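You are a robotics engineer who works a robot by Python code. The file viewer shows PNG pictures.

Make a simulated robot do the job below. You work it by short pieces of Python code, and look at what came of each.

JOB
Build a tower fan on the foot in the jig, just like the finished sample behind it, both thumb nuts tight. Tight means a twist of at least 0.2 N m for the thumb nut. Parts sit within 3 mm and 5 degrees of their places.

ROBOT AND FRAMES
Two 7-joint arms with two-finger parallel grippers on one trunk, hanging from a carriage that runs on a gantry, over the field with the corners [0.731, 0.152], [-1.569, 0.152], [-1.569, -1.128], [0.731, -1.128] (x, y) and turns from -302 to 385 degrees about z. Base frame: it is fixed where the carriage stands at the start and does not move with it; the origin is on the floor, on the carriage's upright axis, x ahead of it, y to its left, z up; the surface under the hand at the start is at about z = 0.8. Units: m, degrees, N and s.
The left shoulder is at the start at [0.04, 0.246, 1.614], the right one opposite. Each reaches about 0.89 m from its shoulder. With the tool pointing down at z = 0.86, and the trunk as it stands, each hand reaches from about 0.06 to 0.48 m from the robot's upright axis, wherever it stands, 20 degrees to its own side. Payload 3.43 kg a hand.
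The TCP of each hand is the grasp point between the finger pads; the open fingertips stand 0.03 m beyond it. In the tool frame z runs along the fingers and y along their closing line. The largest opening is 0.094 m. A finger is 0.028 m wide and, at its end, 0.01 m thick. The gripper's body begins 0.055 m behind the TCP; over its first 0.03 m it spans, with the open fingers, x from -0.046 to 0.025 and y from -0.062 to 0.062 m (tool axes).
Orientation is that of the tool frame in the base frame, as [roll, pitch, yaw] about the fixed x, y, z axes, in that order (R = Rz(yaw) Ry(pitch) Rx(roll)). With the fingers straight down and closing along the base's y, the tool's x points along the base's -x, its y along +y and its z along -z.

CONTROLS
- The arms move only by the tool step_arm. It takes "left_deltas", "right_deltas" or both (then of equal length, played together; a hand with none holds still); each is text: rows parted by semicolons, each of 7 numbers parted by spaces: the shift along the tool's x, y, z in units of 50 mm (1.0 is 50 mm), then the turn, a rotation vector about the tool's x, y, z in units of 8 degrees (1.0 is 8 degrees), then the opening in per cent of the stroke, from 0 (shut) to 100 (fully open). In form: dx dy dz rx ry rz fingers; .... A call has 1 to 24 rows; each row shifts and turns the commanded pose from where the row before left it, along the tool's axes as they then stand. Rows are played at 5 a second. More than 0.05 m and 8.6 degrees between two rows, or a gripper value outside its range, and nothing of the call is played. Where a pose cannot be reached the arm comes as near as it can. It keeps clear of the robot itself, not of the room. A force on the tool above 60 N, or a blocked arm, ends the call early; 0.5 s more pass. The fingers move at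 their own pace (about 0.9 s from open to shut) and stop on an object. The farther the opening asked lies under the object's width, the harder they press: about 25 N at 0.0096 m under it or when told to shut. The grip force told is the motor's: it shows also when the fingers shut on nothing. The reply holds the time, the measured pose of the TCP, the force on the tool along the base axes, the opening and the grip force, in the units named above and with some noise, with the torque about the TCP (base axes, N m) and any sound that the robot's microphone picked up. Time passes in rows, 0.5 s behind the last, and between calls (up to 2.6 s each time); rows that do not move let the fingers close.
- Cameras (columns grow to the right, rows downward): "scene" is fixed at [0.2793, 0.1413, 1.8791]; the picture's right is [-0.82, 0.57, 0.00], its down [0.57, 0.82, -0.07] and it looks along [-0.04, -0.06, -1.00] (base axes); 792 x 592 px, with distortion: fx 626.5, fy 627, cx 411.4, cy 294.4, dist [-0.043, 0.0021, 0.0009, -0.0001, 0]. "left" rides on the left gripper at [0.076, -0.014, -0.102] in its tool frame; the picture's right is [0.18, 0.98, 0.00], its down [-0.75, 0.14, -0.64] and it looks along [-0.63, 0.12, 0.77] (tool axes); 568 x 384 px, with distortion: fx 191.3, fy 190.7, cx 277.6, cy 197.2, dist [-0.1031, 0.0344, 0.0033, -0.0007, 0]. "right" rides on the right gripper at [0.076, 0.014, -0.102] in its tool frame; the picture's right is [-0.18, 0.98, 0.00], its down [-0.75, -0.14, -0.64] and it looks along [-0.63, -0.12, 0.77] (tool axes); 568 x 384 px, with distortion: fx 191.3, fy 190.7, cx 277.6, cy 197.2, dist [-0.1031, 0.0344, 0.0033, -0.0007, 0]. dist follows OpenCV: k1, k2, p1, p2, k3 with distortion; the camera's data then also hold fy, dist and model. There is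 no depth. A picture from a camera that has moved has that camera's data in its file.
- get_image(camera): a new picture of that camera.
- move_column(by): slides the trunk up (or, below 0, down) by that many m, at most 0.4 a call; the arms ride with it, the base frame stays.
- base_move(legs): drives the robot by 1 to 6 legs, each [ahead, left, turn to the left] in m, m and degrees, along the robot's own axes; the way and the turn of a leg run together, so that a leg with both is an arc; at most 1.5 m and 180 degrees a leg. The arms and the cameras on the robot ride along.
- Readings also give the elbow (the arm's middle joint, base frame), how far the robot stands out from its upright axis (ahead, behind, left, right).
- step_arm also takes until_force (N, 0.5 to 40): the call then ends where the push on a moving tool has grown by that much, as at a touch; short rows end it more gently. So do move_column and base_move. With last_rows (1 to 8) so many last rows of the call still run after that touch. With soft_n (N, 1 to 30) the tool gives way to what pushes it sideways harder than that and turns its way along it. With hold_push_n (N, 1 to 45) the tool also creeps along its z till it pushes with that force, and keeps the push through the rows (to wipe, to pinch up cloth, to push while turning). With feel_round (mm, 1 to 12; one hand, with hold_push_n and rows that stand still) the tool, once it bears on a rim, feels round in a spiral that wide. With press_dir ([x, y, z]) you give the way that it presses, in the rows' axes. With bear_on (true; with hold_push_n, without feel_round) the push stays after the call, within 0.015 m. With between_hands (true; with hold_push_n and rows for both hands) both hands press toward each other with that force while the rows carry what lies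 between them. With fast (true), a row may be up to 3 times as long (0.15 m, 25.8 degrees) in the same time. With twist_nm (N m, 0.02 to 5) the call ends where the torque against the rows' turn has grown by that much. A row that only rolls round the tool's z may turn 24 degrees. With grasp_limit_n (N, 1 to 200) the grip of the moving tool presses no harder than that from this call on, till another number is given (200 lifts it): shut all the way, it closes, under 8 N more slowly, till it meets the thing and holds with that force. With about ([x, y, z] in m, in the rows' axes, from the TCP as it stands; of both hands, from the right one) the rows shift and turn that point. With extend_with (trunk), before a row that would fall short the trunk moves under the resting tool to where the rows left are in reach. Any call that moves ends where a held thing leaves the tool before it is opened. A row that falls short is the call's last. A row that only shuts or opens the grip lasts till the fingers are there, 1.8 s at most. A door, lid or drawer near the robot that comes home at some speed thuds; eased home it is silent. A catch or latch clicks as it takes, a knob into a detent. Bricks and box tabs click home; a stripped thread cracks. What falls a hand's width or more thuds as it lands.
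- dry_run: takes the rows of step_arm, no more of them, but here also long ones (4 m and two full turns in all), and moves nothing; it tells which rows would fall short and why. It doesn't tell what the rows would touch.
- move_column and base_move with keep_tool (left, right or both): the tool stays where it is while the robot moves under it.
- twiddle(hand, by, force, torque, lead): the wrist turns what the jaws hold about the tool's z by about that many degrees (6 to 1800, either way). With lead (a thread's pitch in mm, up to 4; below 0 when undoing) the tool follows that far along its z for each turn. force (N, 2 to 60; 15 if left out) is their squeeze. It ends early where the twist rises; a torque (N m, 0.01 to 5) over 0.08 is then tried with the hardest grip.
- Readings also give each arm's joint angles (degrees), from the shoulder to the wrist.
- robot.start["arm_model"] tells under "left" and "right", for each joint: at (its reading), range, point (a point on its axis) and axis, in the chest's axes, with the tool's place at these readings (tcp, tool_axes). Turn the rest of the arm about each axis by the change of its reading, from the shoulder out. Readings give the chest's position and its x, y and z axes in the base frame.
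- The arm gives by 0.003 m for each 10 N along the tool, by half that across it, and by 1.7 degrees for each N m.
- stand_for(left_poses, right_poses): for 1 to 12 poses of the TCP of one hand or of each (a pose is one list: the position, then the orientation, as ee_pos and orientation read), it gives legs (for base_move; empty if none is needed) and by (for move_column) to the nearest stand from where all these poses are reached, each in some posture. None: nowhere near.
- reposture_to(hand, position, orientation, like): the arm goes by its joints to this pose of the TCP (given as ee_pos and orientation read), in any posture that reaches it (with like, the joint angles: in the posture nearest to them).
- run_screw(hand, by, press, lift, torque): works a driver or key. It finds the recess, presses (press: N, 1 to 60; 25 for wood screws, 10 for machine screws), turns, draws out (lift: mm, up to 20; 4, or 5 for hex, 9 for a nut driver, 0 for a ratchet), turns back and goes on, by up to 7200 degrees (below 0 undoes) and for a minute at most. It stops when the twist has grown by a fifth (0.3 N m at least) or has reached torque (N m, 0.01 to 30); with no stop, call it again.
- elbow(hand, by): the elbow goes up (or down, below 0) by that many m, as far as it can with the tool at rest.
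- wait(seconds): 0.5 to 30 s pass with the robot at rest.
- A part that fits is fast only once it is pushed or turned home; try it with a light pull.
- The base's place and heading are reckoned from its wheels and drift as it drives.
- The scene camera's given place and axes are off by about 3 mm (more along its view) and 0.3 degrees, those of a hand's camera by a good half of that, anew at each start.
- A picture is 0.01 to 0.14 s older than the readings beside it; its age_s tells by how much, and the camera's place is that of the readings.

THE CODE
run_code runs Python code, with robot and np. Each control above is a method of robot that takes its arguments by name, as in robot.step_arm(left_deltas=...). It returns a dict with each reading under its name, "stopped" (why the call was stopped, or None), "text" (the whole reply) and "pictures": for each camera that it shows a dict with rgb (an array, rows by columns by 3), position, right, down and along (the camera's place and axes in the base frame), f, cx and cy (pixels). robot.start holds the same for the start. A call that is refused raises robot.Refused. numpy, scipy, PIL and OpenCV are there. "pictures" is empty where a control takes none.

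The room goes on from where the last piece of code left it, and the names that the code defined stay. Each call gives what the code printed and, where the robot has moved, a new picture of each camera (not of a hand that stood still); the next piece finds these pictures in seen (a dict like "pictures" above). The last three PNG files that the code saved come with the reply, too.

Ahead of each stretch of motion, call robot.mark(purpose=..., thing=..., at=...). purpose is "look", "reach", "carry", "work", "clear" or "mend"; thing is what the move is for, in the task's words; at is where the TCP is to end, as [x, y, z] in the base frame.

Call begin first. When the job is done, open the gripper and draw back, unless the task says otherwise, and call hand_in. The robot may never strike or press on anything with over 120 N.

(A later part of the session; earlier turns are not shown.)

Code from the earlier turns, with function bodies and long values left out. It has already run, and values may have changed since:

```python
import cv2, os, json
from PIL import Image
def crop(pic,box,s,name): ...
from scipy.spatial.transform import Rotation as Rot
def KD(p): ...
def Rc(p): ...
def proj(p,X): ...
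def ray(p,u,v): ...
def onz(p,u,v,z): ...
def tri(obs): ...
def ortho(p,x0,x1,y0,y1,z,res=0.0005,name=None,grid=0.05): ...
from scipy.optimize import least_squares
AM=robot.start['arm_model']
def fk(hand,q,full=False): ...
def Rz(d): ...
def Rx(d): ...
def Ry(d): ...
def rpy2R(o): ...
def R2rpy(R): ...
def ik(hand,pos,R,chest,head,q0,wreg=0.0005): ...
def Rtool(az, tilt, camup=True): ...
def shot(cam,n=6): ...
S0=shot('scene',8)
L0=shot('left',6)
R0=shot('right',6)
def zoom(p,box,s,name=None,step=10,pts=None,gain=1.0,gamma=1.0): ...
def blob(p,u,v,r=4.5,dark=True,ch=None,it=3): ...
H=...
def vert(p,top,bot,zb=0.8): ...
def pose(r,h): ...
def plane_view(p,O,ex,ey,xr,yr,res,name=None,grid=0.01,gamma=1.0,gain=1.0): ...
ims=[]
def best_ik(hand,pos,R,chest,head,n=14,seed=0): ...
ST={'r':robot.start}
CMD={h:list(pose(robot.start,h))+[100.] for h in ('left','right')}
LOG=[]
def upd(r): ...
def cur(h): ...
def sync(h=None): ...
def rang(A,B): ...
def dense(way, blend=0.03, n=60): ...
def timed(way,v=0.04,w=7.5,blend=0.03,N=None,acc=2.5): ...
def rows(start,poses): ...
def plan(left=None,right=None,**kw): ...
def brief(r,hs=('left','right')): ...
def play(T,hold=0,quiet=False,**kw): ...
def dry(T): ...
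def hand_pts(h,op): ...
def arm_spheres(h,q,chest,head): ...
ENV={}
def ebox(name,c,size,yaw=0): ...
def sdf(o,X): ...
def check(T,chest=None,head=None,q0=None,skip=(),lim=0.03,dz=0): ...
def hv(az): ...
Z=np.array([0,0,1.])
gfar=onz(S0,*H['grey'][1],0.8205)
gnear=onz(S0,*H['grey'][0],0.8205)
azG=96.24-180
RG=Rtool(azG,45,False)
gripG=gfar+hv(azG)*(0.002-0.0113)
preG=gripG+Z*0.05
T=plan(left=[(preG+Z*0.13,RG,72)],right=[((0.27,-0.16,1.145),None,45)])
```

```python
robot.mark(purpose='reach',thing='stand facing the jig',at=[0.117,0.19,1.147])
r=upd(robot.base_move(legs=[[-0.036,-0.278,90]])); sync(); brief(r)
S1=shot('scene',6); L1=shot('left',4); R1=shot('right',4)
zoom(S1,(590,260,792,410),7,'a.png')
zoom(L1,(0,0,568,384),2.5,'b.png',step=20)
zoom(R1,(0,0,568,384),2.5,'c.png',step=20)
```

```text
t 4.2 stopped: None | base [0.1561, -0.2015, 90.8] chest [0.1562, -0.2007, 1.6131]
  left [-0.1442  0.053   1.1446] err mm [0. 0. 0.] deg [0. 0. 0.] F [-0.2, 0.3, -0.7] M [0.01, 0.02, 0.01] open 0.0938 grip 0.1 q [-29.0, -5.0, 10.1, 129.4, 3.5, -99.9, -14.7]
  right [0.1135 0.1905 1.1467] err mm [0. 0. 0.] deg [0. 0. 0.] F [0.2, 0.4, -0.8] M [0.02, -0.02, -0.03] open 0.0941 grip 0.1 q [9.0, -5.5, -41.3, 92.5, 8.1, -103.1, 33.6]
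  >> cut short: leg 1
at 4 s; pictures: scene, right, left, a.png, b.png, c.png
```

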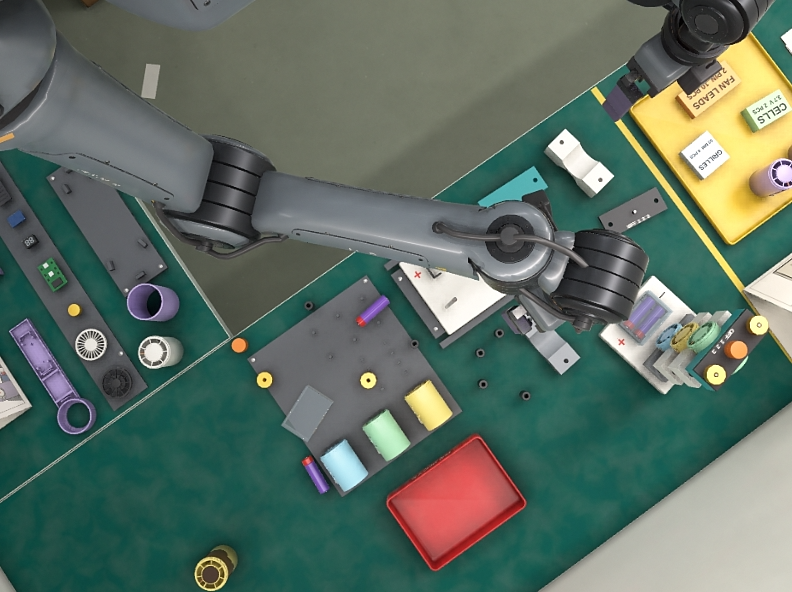

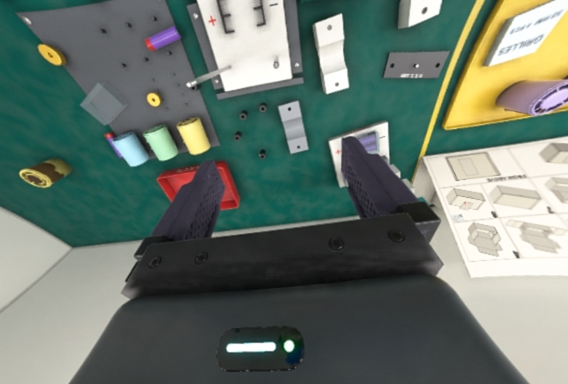

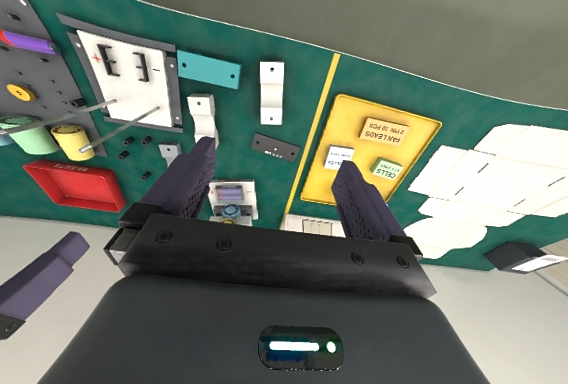

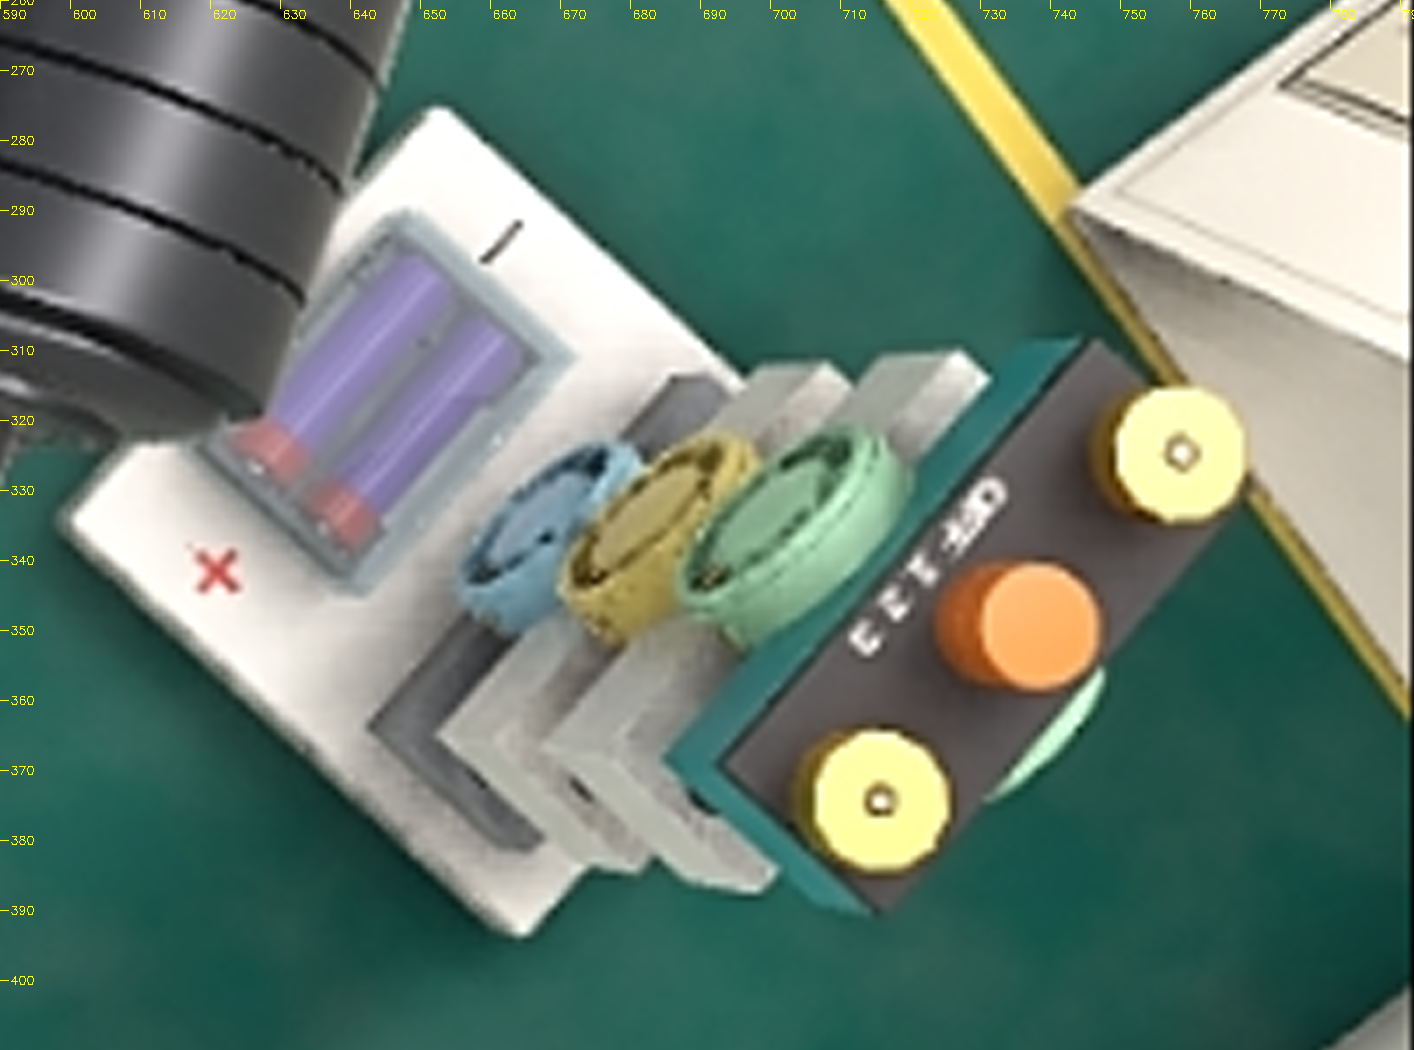

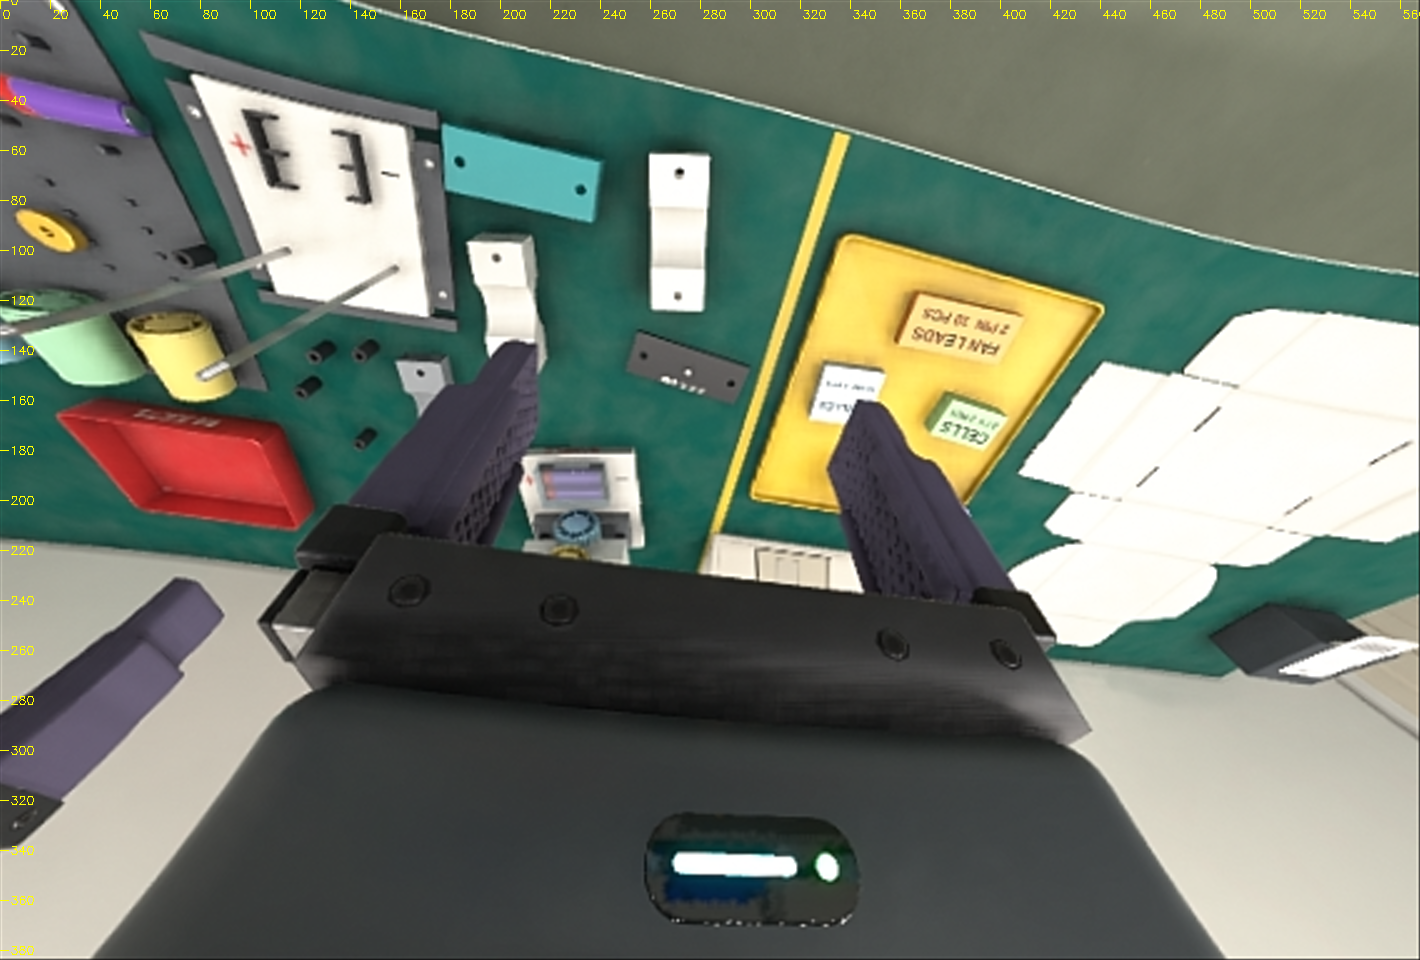

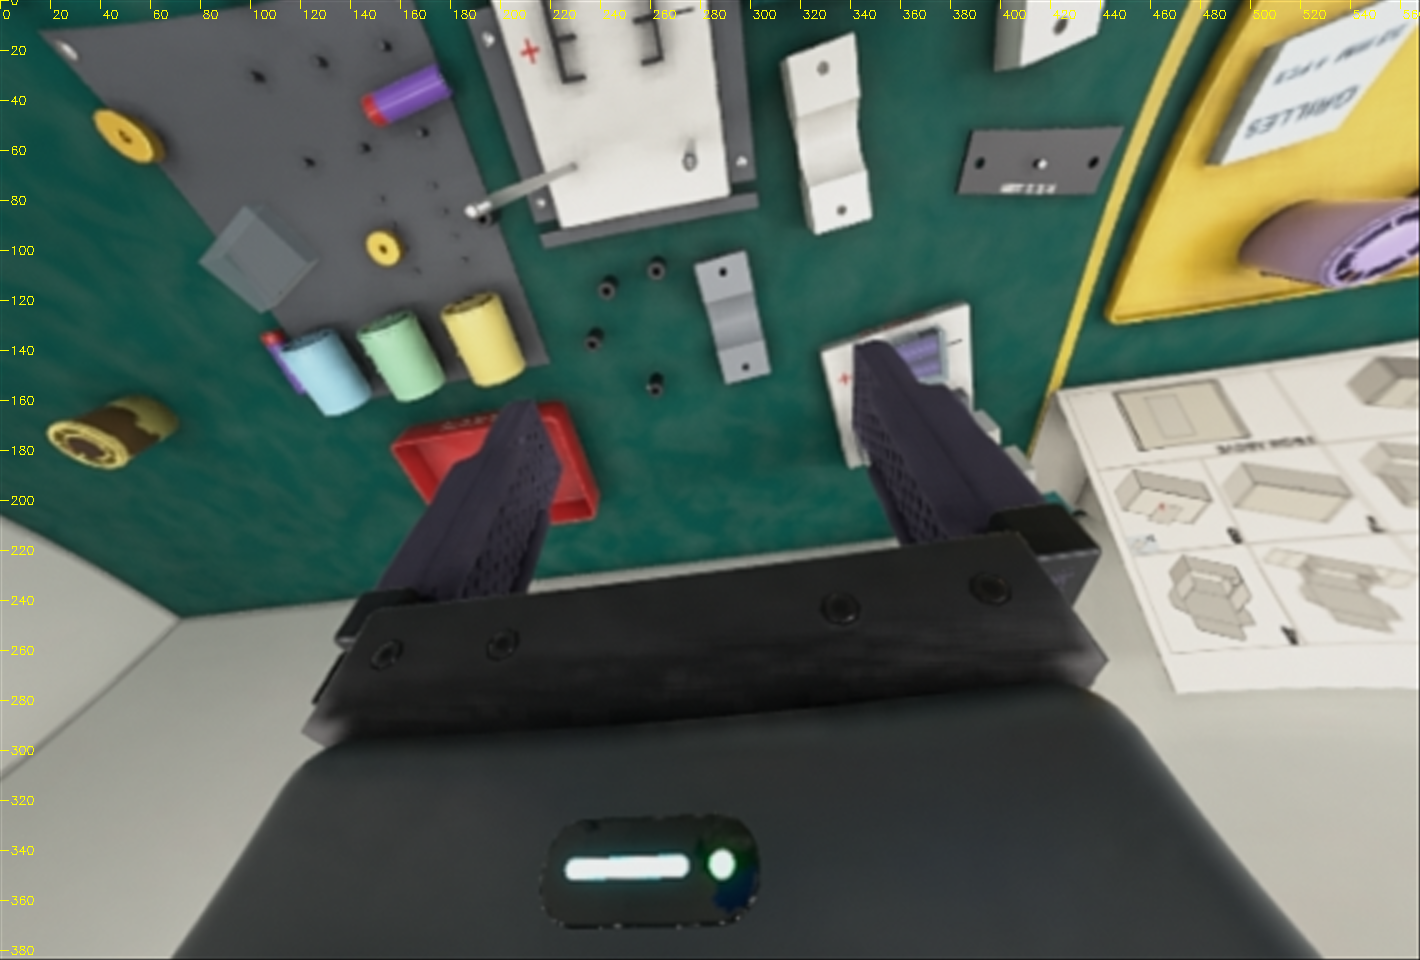

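```python
# named features: (scene pixel, rough z, dark?, radius in m)
FE={}
for k,z in (('grey',.8205),('whiteB',.834),('whiteA',.834),('teal',.825),('panel',.806)):
    for i in (0,1): FE[k+str(i)]=(H[k][i],z,True,.0038)
for i,(u,v) in enumerate([(399.8,278.2),(435.3,328.3),(477.7,223.6),(513.3,272.9)]): FE['js%d'%i]=((u,v),.812,False,.003)
FE['ps0']=((365.1,280.0),.806,False,.003); FE['ps1']=((253.3,359.5),.806,False,.003)
FE['nut0']=((367.9,379.9),.816,True,.003); FE['nut1']=((264.2,379.4),.816,True,.003)
for i,(u,v) in enumerate([(499.1,332.8),(480.0,352.6),(483,383.9),(525.9,395.5),(414,343.2),(308.3,305.5)]): FE['sp%d'%i]=((u,v),.825,True,.0038)
PIC={'S':S0,'L0':L0,'R0':R0,'L1':L1,'R1':R1,'S1':S1}
HAND={'L0':('left',0),'R0':('right',0),'L1':('left',1),'R1':('right',1)}
X0={k:onz(S0,*v[0],v[1]) for k,v in FE.items()}
def sheet(pic,names,X,name,half=9,s=7,meas=None):
    tiles=[]
    for n in names:
        u,v=proj(pic,X[n])[0]
        if not(3<u<pic['rgb'].shape[1]-3 and 3<v<pic['rgb'].shape[0]-3): continue
        u0,v0=round(u),round(v)
        im=zoom(pic,(u0-half,v0-half,u0+half,v0+half),s,step=0,pts=[(u,v)],gamma=0.8)
        if meas and n in meas: cv2.circle(im,(int(round((meas[n][0]-u0+half)*s)),int(round((meas[n][1]-v0+half)*s))),3,(0,255,0),1)
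        cv2.putText(im,'%s %d,%d'%(n,u0,v0),(2,12),0,0.38,(255,255,0),1); tiles.append(im)
    while len(tiles)%11: tiles.append(np.zeros_like(tiles[0]))
    im=np.vstack([np.hstack(tiles[i:i+11]) for i in range(0,len(tiles),11)])
    if name: Image.fromarray(im).save(name)
    return im
Image.fromarray(np.vstack([sheet(PIC[k],FE,X0,None) for k in ('L1','R1','S1')])).save('a.png')
Image.fromarray(np.vstack([sheet(PIC[k],FE,X0,None) for k in ('L0','R0')])).save('b.png')
```

```text
at 4 s; pictures: a.png, b.png
```

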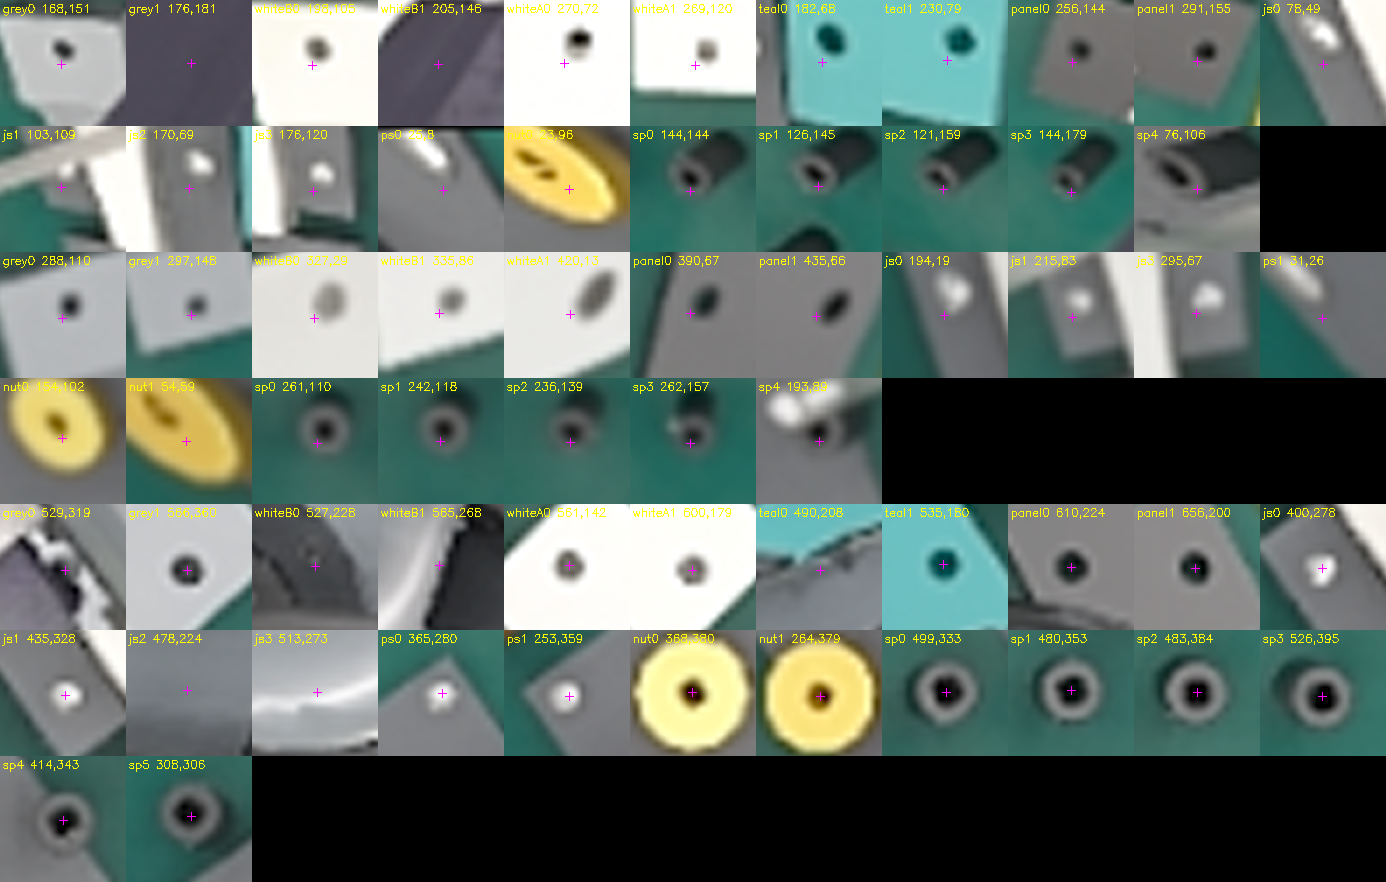

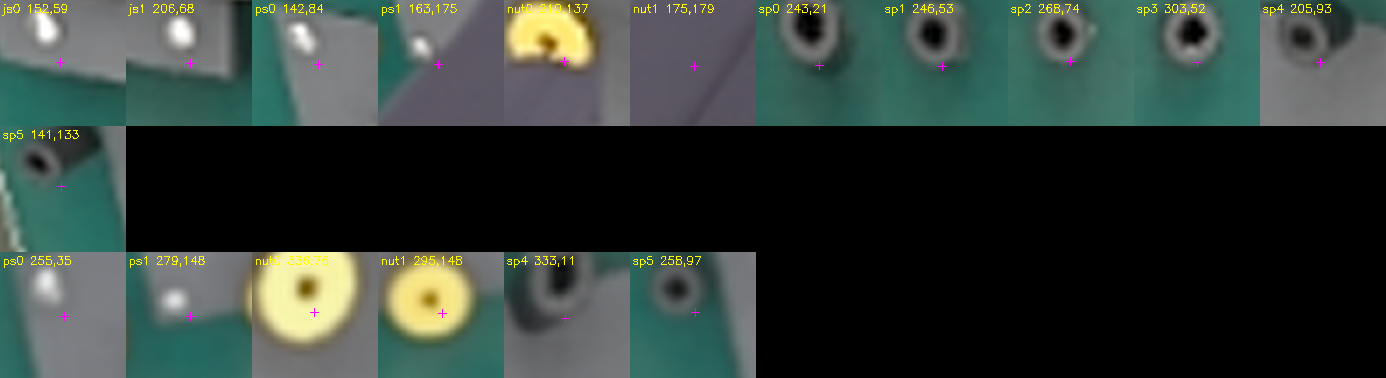

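```python
from scipy import ndimage as ndi
def find(p,uv,rpx,dark=True,win=5):
    im=p.get('rgbf',p['rgb']).astype(float).mean(2); u,v=uv; h,w=im.shape
    if not(rpx+win+5<u<w-rpx-win-6 and rpx+win+5<v<h-rpx-win-6): return None
    x0,y0=max(0,int(u)-25),max(0,int(v)-25); sub=im[y0:int(v)+26,x0:int(u)+26]
    D=ndi.gaussian_filter(sub,max(0.7,rpx*0.6))-ndi.gaussian_filter(sub,max(1.4,rpx*1.2))
    if dark: D=-D
    X,Y=np.meshgrid(np.arange(sub.shape[1])+x0,np.arange(sub.shape[0])+y0)
    D[np.hypot(X-u,Y-v)>win]=-1e9; j=np.unravel_index(np.argmax(D),D.shape)
    try: b=blob(p,float(X[j]),float(Y[j]),r=rpx+1.5,dark=dark)
    except Exception: return None
    return None if not np.isfinite(b[0]) else np.array(b[:2])
OBS=[]  # (picture key, feature, u, v, sigma px)
vis={'S':[k for k in FE if k!='ps1'],'S1':['ps1'],
 'L1':'grey0 whiteB0 whiteA1 teal0 teal1 panel0 panel1 js0 js2 js3 sp0 sp1 sp2 sp3'.split(),
 'R1':'grey0 grey1 whiteB0 whiteB1 panel0 panel1 js0 js1 js3 sp0 sp1 sp2 sp3 nut0'.split(),
 'L0':'js0 js1 ps0 ps1 nut0 sp0 sp1 sp2 sp3 sp4 sp5'.split(),'R0':'ps0 ps1 nut0 nut1 sp5'.split()}
off={'S':(0,0),'S1':(0,0),'L1':(0.5,-2.3),'R1':(1,-1.8),'L0':(-1.8,-4),'R0':(-2,-3)}
for k,ns in vis.items():
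    for n in ns:
        p=PIC[k]; d=(X0[n]-p['position'])@p['along']; rp=FE[n][3]*p['f']/d
        m=find(p,proj(p,X0[n])[0]+off[k],rp,FE[n][2],win=2.5)
        if m is not None: OBS.append((k,n,m[0],m[1],0.2 if FE[n][2] else 0.4))
CAL={'scene':np.zeros(6),'left':np.zeros(6),'right':np.zeros(6),'drift':np.zeros(3)}
def corr(p,cam,era=1,cal=None):
    cal=cal or CAL; q=dict(p); R=Rc(p); c=cal[cam]
    pos=np.array(p['position'])+R.T@c[:3]; R=Rot.from_rotvec(c[3:]).as_matrix()@R
    if era==0 or cam=='scene':
        D=Rot.from_rotvec([0,0,cal['drift'][2]]).as_matrix(); o=np.array([0.156,-0.2,0]); pos=D@(pos-o)+o+np.r_[cal['drift'][:2],0]; R=R@D.T
    q['position']=pos; q['right'],q['down'],q['along']=R; return q
def camof(k): return HAND.get(k,('scene',0))
XP=dict(X0)
PAIRS=[(k+'0',k+'1') for k in ('grey','whiteA','whiteB','teal','panel')]
SAMEZ=[['grey0','grey1'],['whiteA0','whiteA1','whiteB0','whiteB1'],['teal0','teal1'],['panel0','panel1'],['js0','js1','js2','js3'],['ps0','ps1'],['sp0','sp1','sp2','sp3','sp5']]
def ba(show=True):
    names=sorted({o[1] for o in OBS}); ix={n:i for i,n in enumerate(names)}
    by={}
    for o in OBS: by.setdefault(o[0],[]).append(o)
    keys=[k for k in by if k in HAND]
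    def unpack(x):
        return {'scene':x[0:6],'left':x[6:12],'right':x[12:18],'drift':x[18:21]},x[21],x[22:22+3*len(names)].reshape(-1,3),x[22+3*len(names):].reshape(-1,6)
    def res(x,detail=False):
        cal,sp,X,E=unpack(x); r=[]; det={}
        for k,os_ in by.items():
            p=corr(PIC[k],*camof(k),cal=cal)
            if k in HAND:
                e=E[keys.index(k)]; p['position']=p['position']+e[:3]; p['right'],p['down'],p['along']=Rot.from_rotvec(e[3:]).as_matrix()@Rc(p)
            d=proj(p,X[[ix[o[1]] for o in os_]])-np.array([o[2:4] for o in os_]); det[k]=d
            z=(d/np.array([o[4] for o in os_])[:,None]).ravel(); r.append(np.sign(z)*np.sqrt(2*4*(np.sqrt(1+z*z/4)-1)))
        if detail: return det
        r+=[cal['scene']/[.003,.003,.005,.005,.005,.005],cal['left']/[.0017,.0017,.0025,.003,.003,.003],cal['right']/[.0017,.0017,.0025,.003,.003,.003],cal['drift']/[.005,.005,.015]]
        r.append((E/[.0004,.0004,.0004,.001,.001,.001]).ravel())
        r.append([(np.linalg.norm(X[ix[a]]-X[ix[b]])-sp)/1e-4 for a,b in PAIRS if a in ix and b in ix])
        for g in SAMEZ:
            g=[ix[n] for n in g if n in ix]
            if g: r.append((X[g,2]-X[g,2].mean())/1e-4)
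        r.append((X-np.array([XP[n] for n in names])).ravel()/0.05)
        return np.concatenate([np.ravel(a) for a in r])
    x=np.r_[CAL['scene'],CAL['left'],CAL['right'],CAL['drift'],0.092,np.array([XP[n] for n in names]).ravel(),np.zeros(6*len(keys))]
    s=least_squares(res,x,x_scale=0.001,method='lm'); cal,sp,X,E=unpack(s.x)
    CAL.update({k:v.copy() for k,v in cal.items()})
    for n in names: XP[n]=X[ix[n]].copy()
    sd=np.sqrt(np.diag(np.linalg.inv(s.jac.T@s.jac)))
    if show:
        for i,(k,v) in enumerate(CAL.items()): print(k,np.round(v*1000,1),'+-',np.round(sd[6*i:6*i+len(v)]*1000,1))
        print('spacing',round(sp,5),'cost',round(s.cost,1),'n',len(OBS))
        for k,d in res(s.x,True).items():
            print(k,'rms %.2f'%np.sqrt((d**2).mean()),[(o[1],np.round(e,1).tolist()) for o,e in zip(by[k],d) if np.abs(e).max()>0.7],np.round(E[keys.index(k)]*1000,1) if k in HAND else '')
        if show>1:
            for n in names: print(n,XP[n],np.round(sd[22+3*ix[n]:25+3*ix[n]]*1000,1))
ba(2)
```

```text
scene [ 0.8 -0.9  1.3 -4.7 -1.4 -3.6] +- [2.3 2.4 3.7 2.4 2.2 2.3]
left [ 0.3 -0.   0.8  5.2  1.8  2.7] +- [1.4 1.3 1.7 2.3 2.1 2.1]
right [-0.   0.6  0.1  1.4  0.5  1.1] +- [1.3 1.3 1.7 2.5 2.1 2. ]
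drift [ 1.9  0.1 -0.7] +- [2.4 2.1 1.8]
spacing 0.09179 cost 61.4 n 68
S rms 0.09 [] 
S1 rms 0.08 [] 
L1 rms 0.30 [('sp3', [-0.3, 1.2])] [0.  0.2 0.2 1.5 0.4 0.5]
R1 rms 0.24 [('sp3', [0.3, 0.8])] [-0.  -0.2 -0.  -0.5  0.1  0.3]
L0 rms 0.39 [('nut0', [0.1, -1.6])] [-0.2  0.  -0.3 -0.9 -0.2 -0.2]
R0 rms 0.15 [] [ 0.2 -0.   0.1  0.7  0.  -0.2]
grey0 [0.0963 0.2273 0.8236] [1.5 1.9 3.4]
grey1 [0.0868 0.3186 0.8236] [1.5 2.3 3.4]
js0 [0.234  0.0438 0.8127] [1.9 1.6 3.4]
js1 [0.2338 0.1485 0.8127] [1.9 1.7 3.4]
js2 [0.07   0.0437 0.8127] [1.4 1.5 3.4]
js3 [0.0696 0.1483 0.8127] [1.4 1.7 3.4]
nut0 [0.3764 0.1529 0.8234] [2.5 1.8 3.4]
nut1 [0.5184 0.0515 0.8221] [3.4 1.8 4.4]
panel0 [-0.1185  0.1764  0.8091] [1.6 1.8 3.5]
panel1 [-0.2094  0.189   0.8091] [1.9 1.8 3.5]
ps0 [0.2843 0.0115 0.8079] [2.1 1.7 3.8]
ps1 [0.5181 0.0113 0.8079] [3.4 1.9 3.8]
sp0 [0.1511 0.216  0.8245] [1.6 1.9 3.4]
sp1 [0.1973 0.2245 0.8246] [1.7 1.9 3.4]
sp2 [0.2236 0.2696 0.8245] [1.9 2.1 3.4]
sp3 [0.1761 0.3264 0.8245] [1.7 2.3 3.4]
sp4 [0.278  0.1477 0.8303] [2.1 1.7 3.5]
sp5 [ 0.3866 -0.0084  0.8245] [2.6 1.7 3.4]
teal0 [0.04   0.0362 0.8271] [1.3 1.5 3.3]
teal1 [-0.0518  0.0397  0.8271] [1.4 1.5 3.3]
whiteA0 [-0.125   0.0137  0.8369] [1.6 1.5 3.2]
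whiteA1 [-0.14    0.1042  0.8369] [1.6 1.6 3.2]
whiteB0 [0.011  0.1    0.8369] [1.3 1.5 3.2]
whiteB1 [-0.0012  0.191   0.8369] [1.4 1.7 3.2]
at 4 s; pictures: none, as the robot has not moved
```

```python
def C(p,cam,era=1): return corr(p,cam,era)
Sc=C(S0,'scene'); Sc1=C(S1,'scene')
def top(p,cx,cy,z,hw=0.06,hh=None,res=0.0002,name=None,grid=0.01,**kw):
    hh=hh or hw
    return plane_view(p,(0,0,z),(1,0,0),(0,1,0),(cx-hw,cx+hw),(cy-hh,cy+hh),res,name,grid,**kw)
def save(ims,name,cols=None):
    cols=cols or len(ims); h=max(i.shape[0] for i in ims); w=max(i.shape[1] for i in ims)
    ims=[np.pad(i,((0,h-i.shape[0]),(0,w-i.shape[1]),(0,0))) for i in ims]
    while len(ims)%cols: ims.append(np.zeros_like(ims[0]))
    Image.fromarray(np.vstack([np.hstack(ims[i:i+cols]) for i in range(0,len(ims),cols)])).save(name)
save([top(Sc,0.152,0.055,0.83,0.07,0.05),top(Sc,0.305,0.06,0.817,0.07,0.05),top(Sc,0.54,0.23,0.812,0.07,0.05),top(Sc,0.49,0.14,0.83,0.07,0.05)],'a.png',2)
save([top(C(L1,'left'),0.152,0.055,0.818,0.07,0.05),top(C(R1,'right'),0.152,0.055,0.818,0.07,0.05),top(C(L0,'left',0),0.152,0.055,0.818,0.07,0.05),top(C(R1,'right'),0.49,0.14,0.83,0.07,0.05,gamma=0.7)],'b.png',2)
save([top(Sc1,-0.065,0.335,0.84,0.07,0.05),top(C(L1,'left'),-0.065,0.335,0.84,0.07,0.05),top(C(R0,'right',0),0.49,0.14,0.83,0.07,0.05),top(C(R1,'right'),-0.065,0.335,0.84,0.07,0.05)],'c.png',2)
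```

```text
at 4 s; pictures: a.png, b.png, c.png
```

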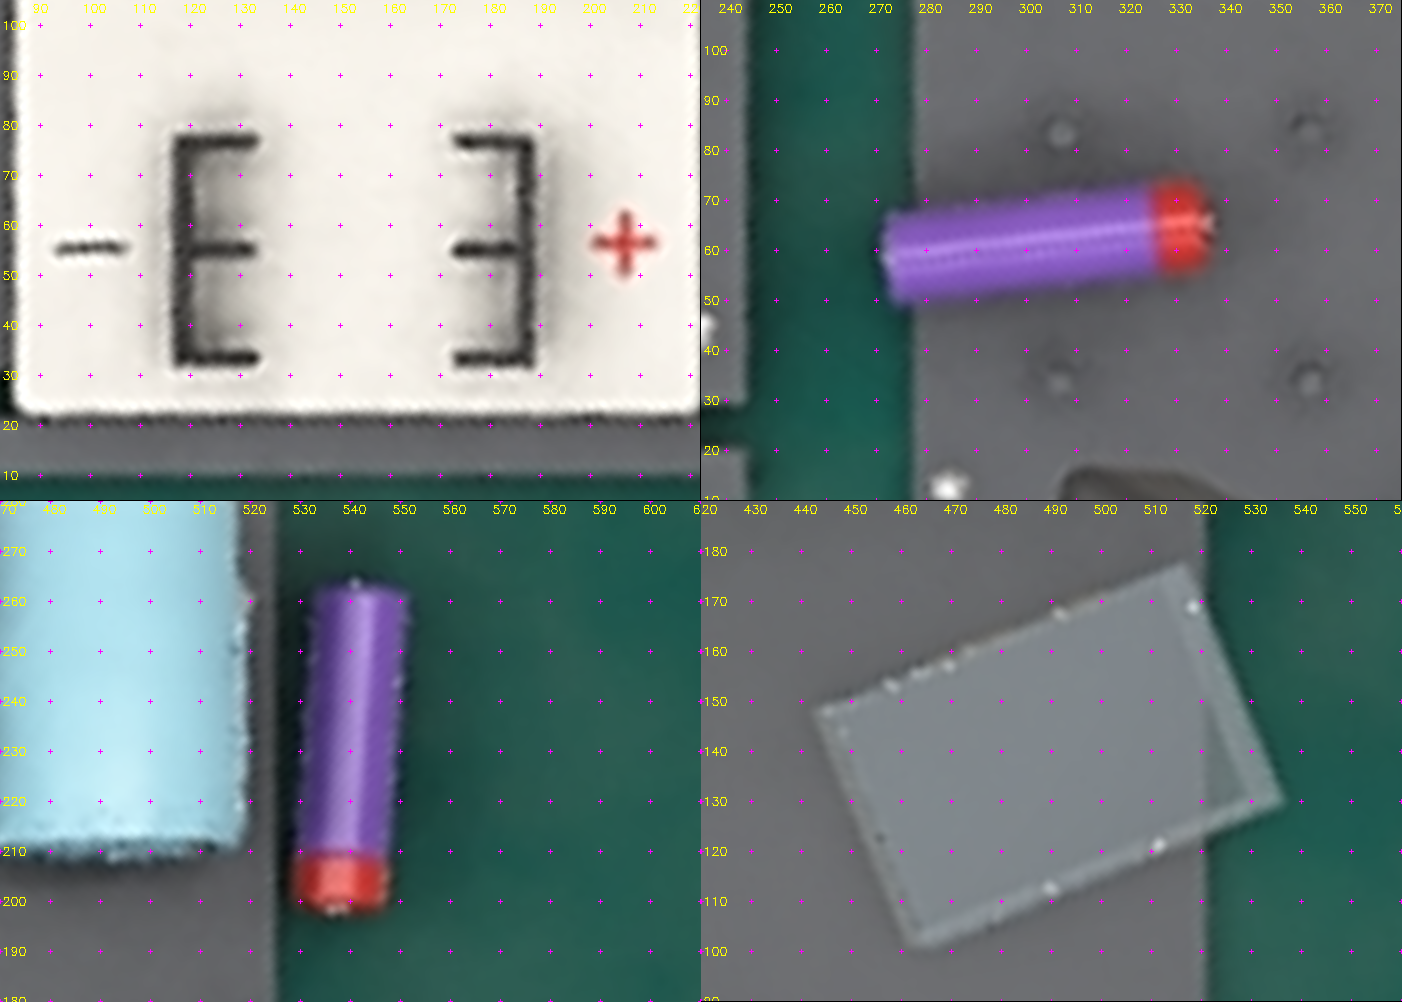

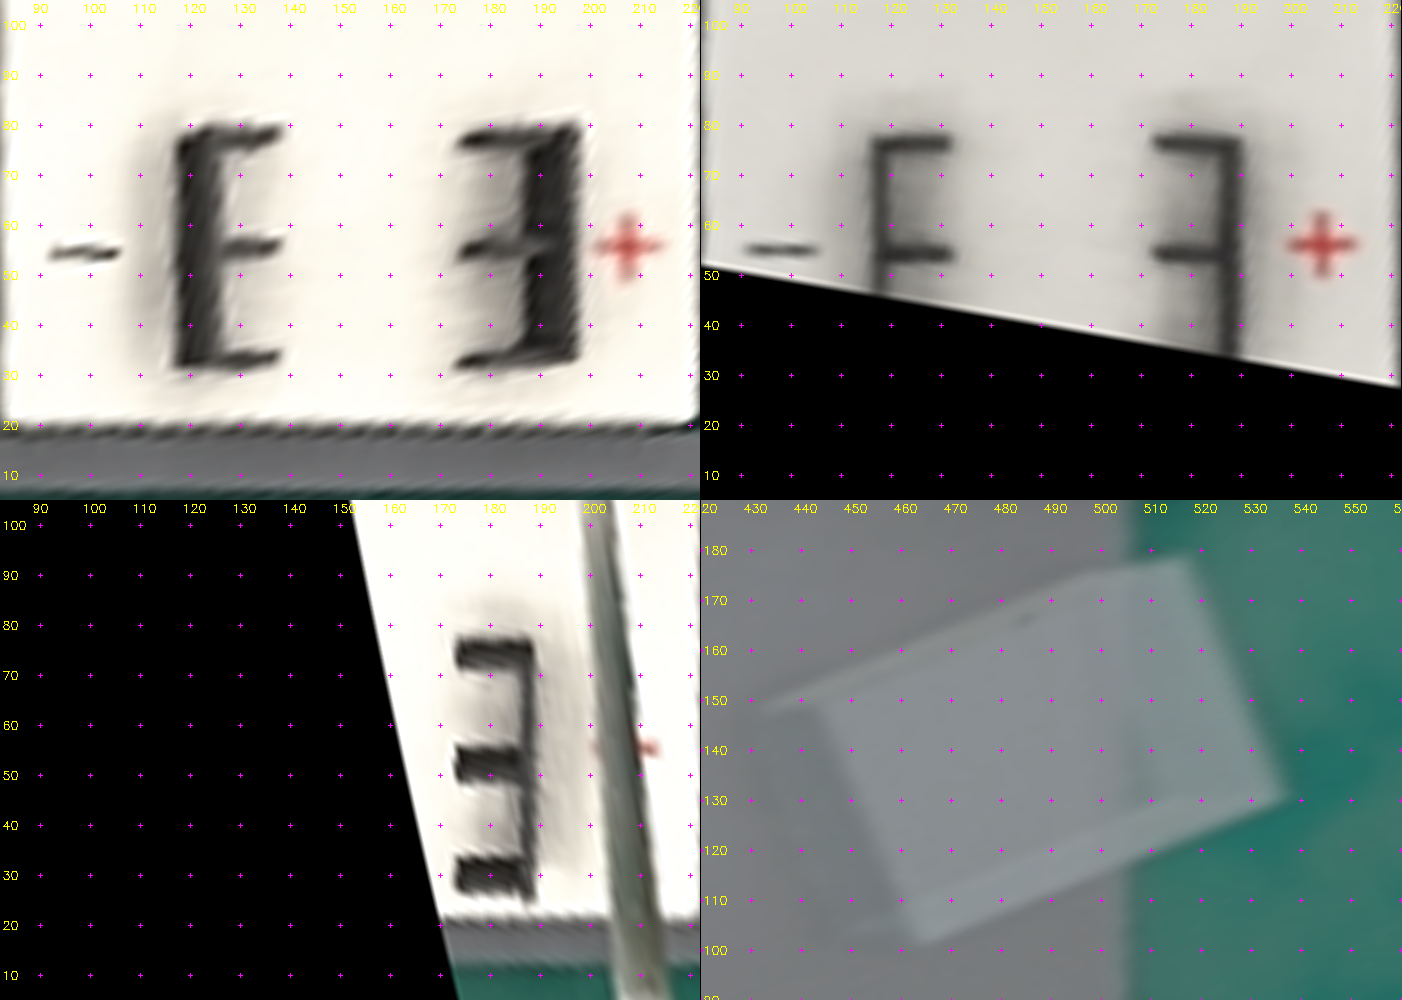

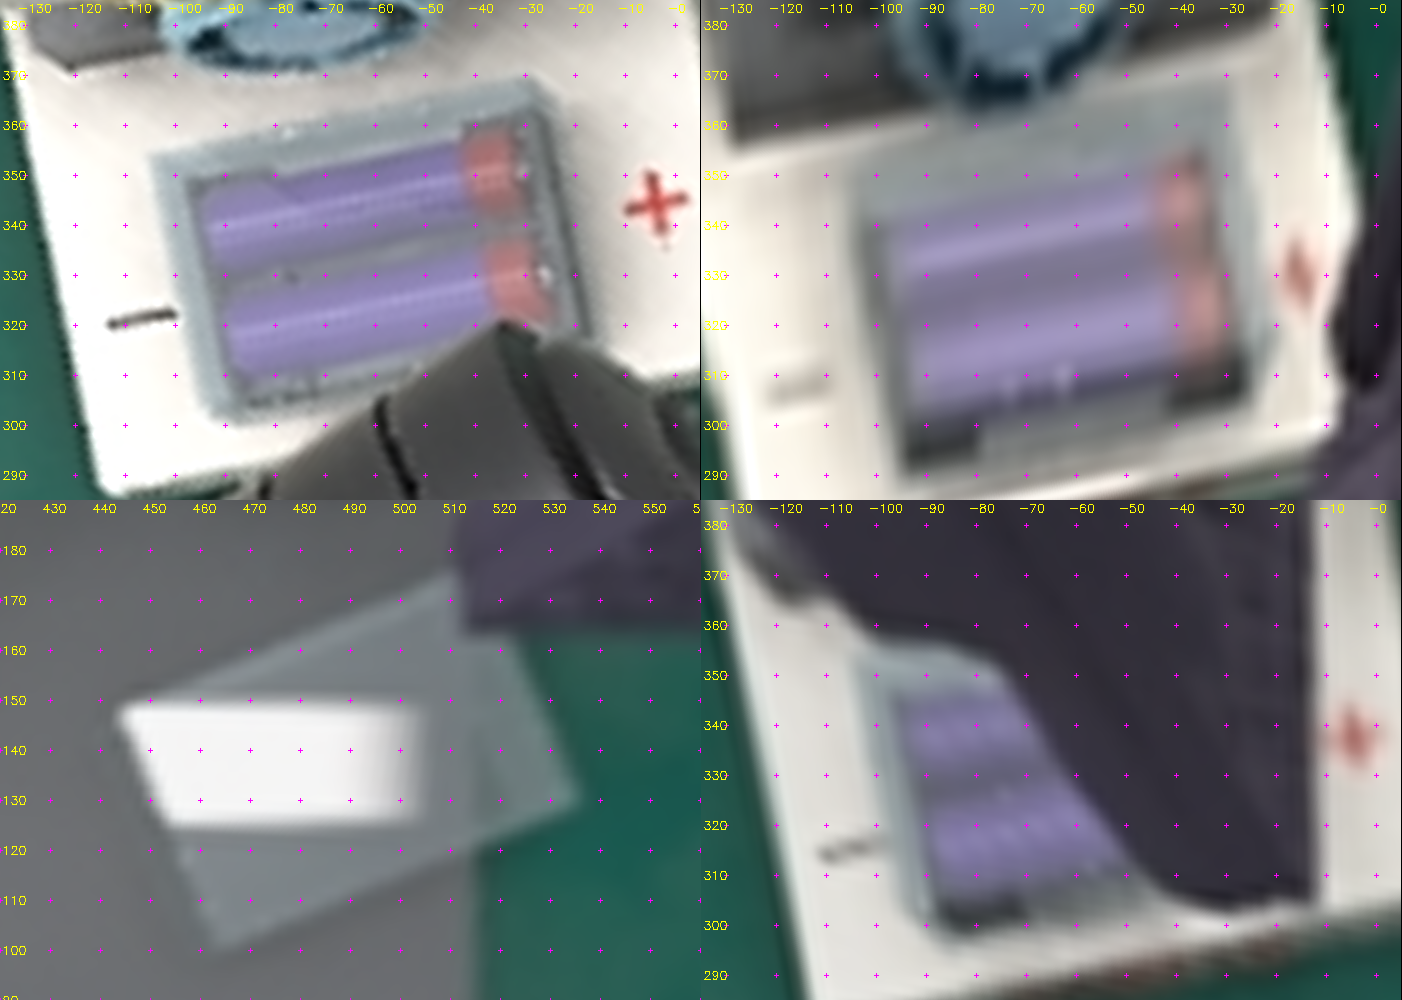

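```python
def Rv(az,t=0): return Rtool(az,t,False)
ebox('rodL',(0.107,0.129,0.922),(.006,.006,.215)); ebox('rodR',(0.199,0.129,0.922),(.006,.006,.215)); ebox('table',(0.2,0.285,0.752),(2,0.65,0.1))
ebox('holder',(0.1525,0.055,0.824),(.072,.046,.012)); ebox('jig',(0.152,0.096,0.809),(.185,.178,.018)); ebox('plate',(0.401,0.146,0.805),(.25,.284,.006))
B1=np.array([0.3042,0.0618,0.8165]); RB1=Rv(6.2)
T=plan(right=[((0.25,0.10,1.135),Rv(35),60),((B1[0]+0.005,B1[1],1.065),RB1,42)],blend=0.06)
q=check(T)['right']; dry(T)
ch=np.array(ST['r']['chest position'])-Z*0.15
check({'right':[(B1+Z*0.1,RB1,42),(B1+Z*0.027,RB1,36),((0.1525,0.066,0.9),Rv(0),20),((0.1525,0.066,0.854),Rv(0),28)]},chest=ch,q0=q)
```

```text
right 14 rows, ik err mm 0.0 q end [-20, 13, -32, 113, 41, -89, 77] near: []
right 14 rows; dry: every row is in reach
right 4 rows, ik err mm 0.0 q end [-8, 0, -48, 88, 39, -80, 100] near: ['finger-holder -6mm@3', 'finger-plate 5mm@1', 'finger-jig 6mm@3', 'finger-table 11mm@1', 'j6-rodR 12mm@3', 'body-rodL 16mm@2', 'body-rodR 17mm@2', 'j6-rodL 18mm@3']
at 4 s; pictures: scene
```

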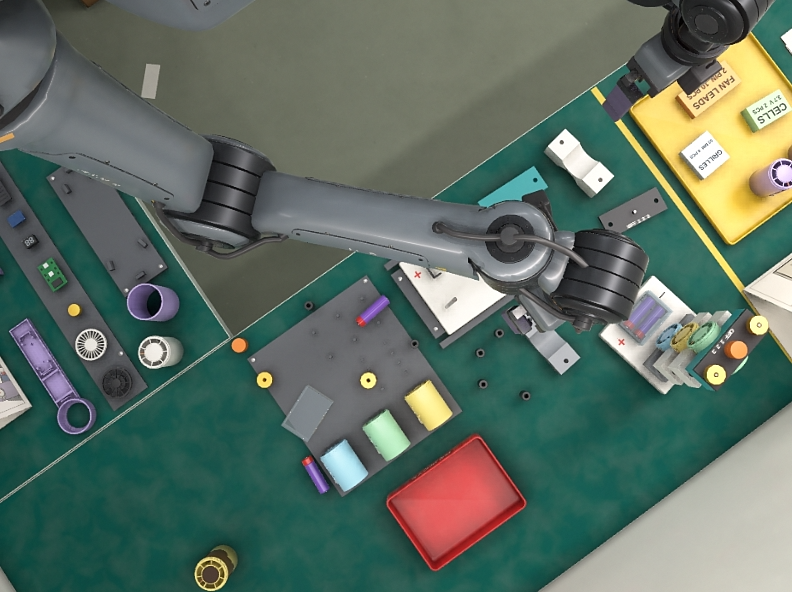

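```python
robot.mark(purpose='reach',thing='first cell',at=(B1+Z*0.027).tolist())
play(T)
def snap(key,h,n=4):
    p=shot(h,n); PIC[key]=p; HAND[key]=(h,1); p['tcp']=cur(h); return p
R2=snap('R2','right')
r=upd(robot.move_column(by=-0.15)); sync(); brief(r)
R3=snap('R3','right'); L2=snap('L2','left'); S2=shot('scene',4)
zoom(R2,(0,0,568,300),2.5,'a.png',step=20)
zoom(R3,(100,0,460,260),4,'b.png',step=20)
zoom(L2,(0,0,568,300),2.5,'c.png',step=20)
```

```text
t 7.5 stopped: None | base [0.1561, -0.2015, 90.8] chest [0.1563, -0.2006, 1.6131]
  right [0.3096 0.0617 1.0656] err mm [ 0.4 -0.1  0.6] deg [-0.09 -0.11 -0.1 ] F [0.0, 0.3, 0.2] M [0.01, 0.0, -0.01] open 0.0394 grip 0.1 q [-20.3, 12.8, -31.9, 113.3, 41.9, -89.4, 76.8]
  >> right joints allow a turn about the tool's z of: [120.0, -340.0]
t 9.8 stopped: None | base [0.1561, -0.2015, 90.8] chest [0.1564, -0.2, 1.4643]
  left [-0.1439  0.0526  0.9966] err mm [0. 0. 0.] deg [0. 0. 0.] F [-0.3, 0.6, 1.0] M [0.01, -0.05, -0.02] open 0.0938 grip 0.1 q [-29.0, -4.9, 10.0, 129.5, 3.4, -100.1, -14.5]
  right [0.3099 0.0618 0.9164] err mm [0. 0. 0.] deg [0. 0. 0.] F [0.2, 0.1, -1.2] M [0.01, 0.02, -0.01] open 0.0394 grip 0.0 q [-20.2, 13.0, -32.2, 113.4, 42.0, -89.5, 77.1]
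at 10 s; pictures: scene, right, left, a.png, b.png, c.png
```

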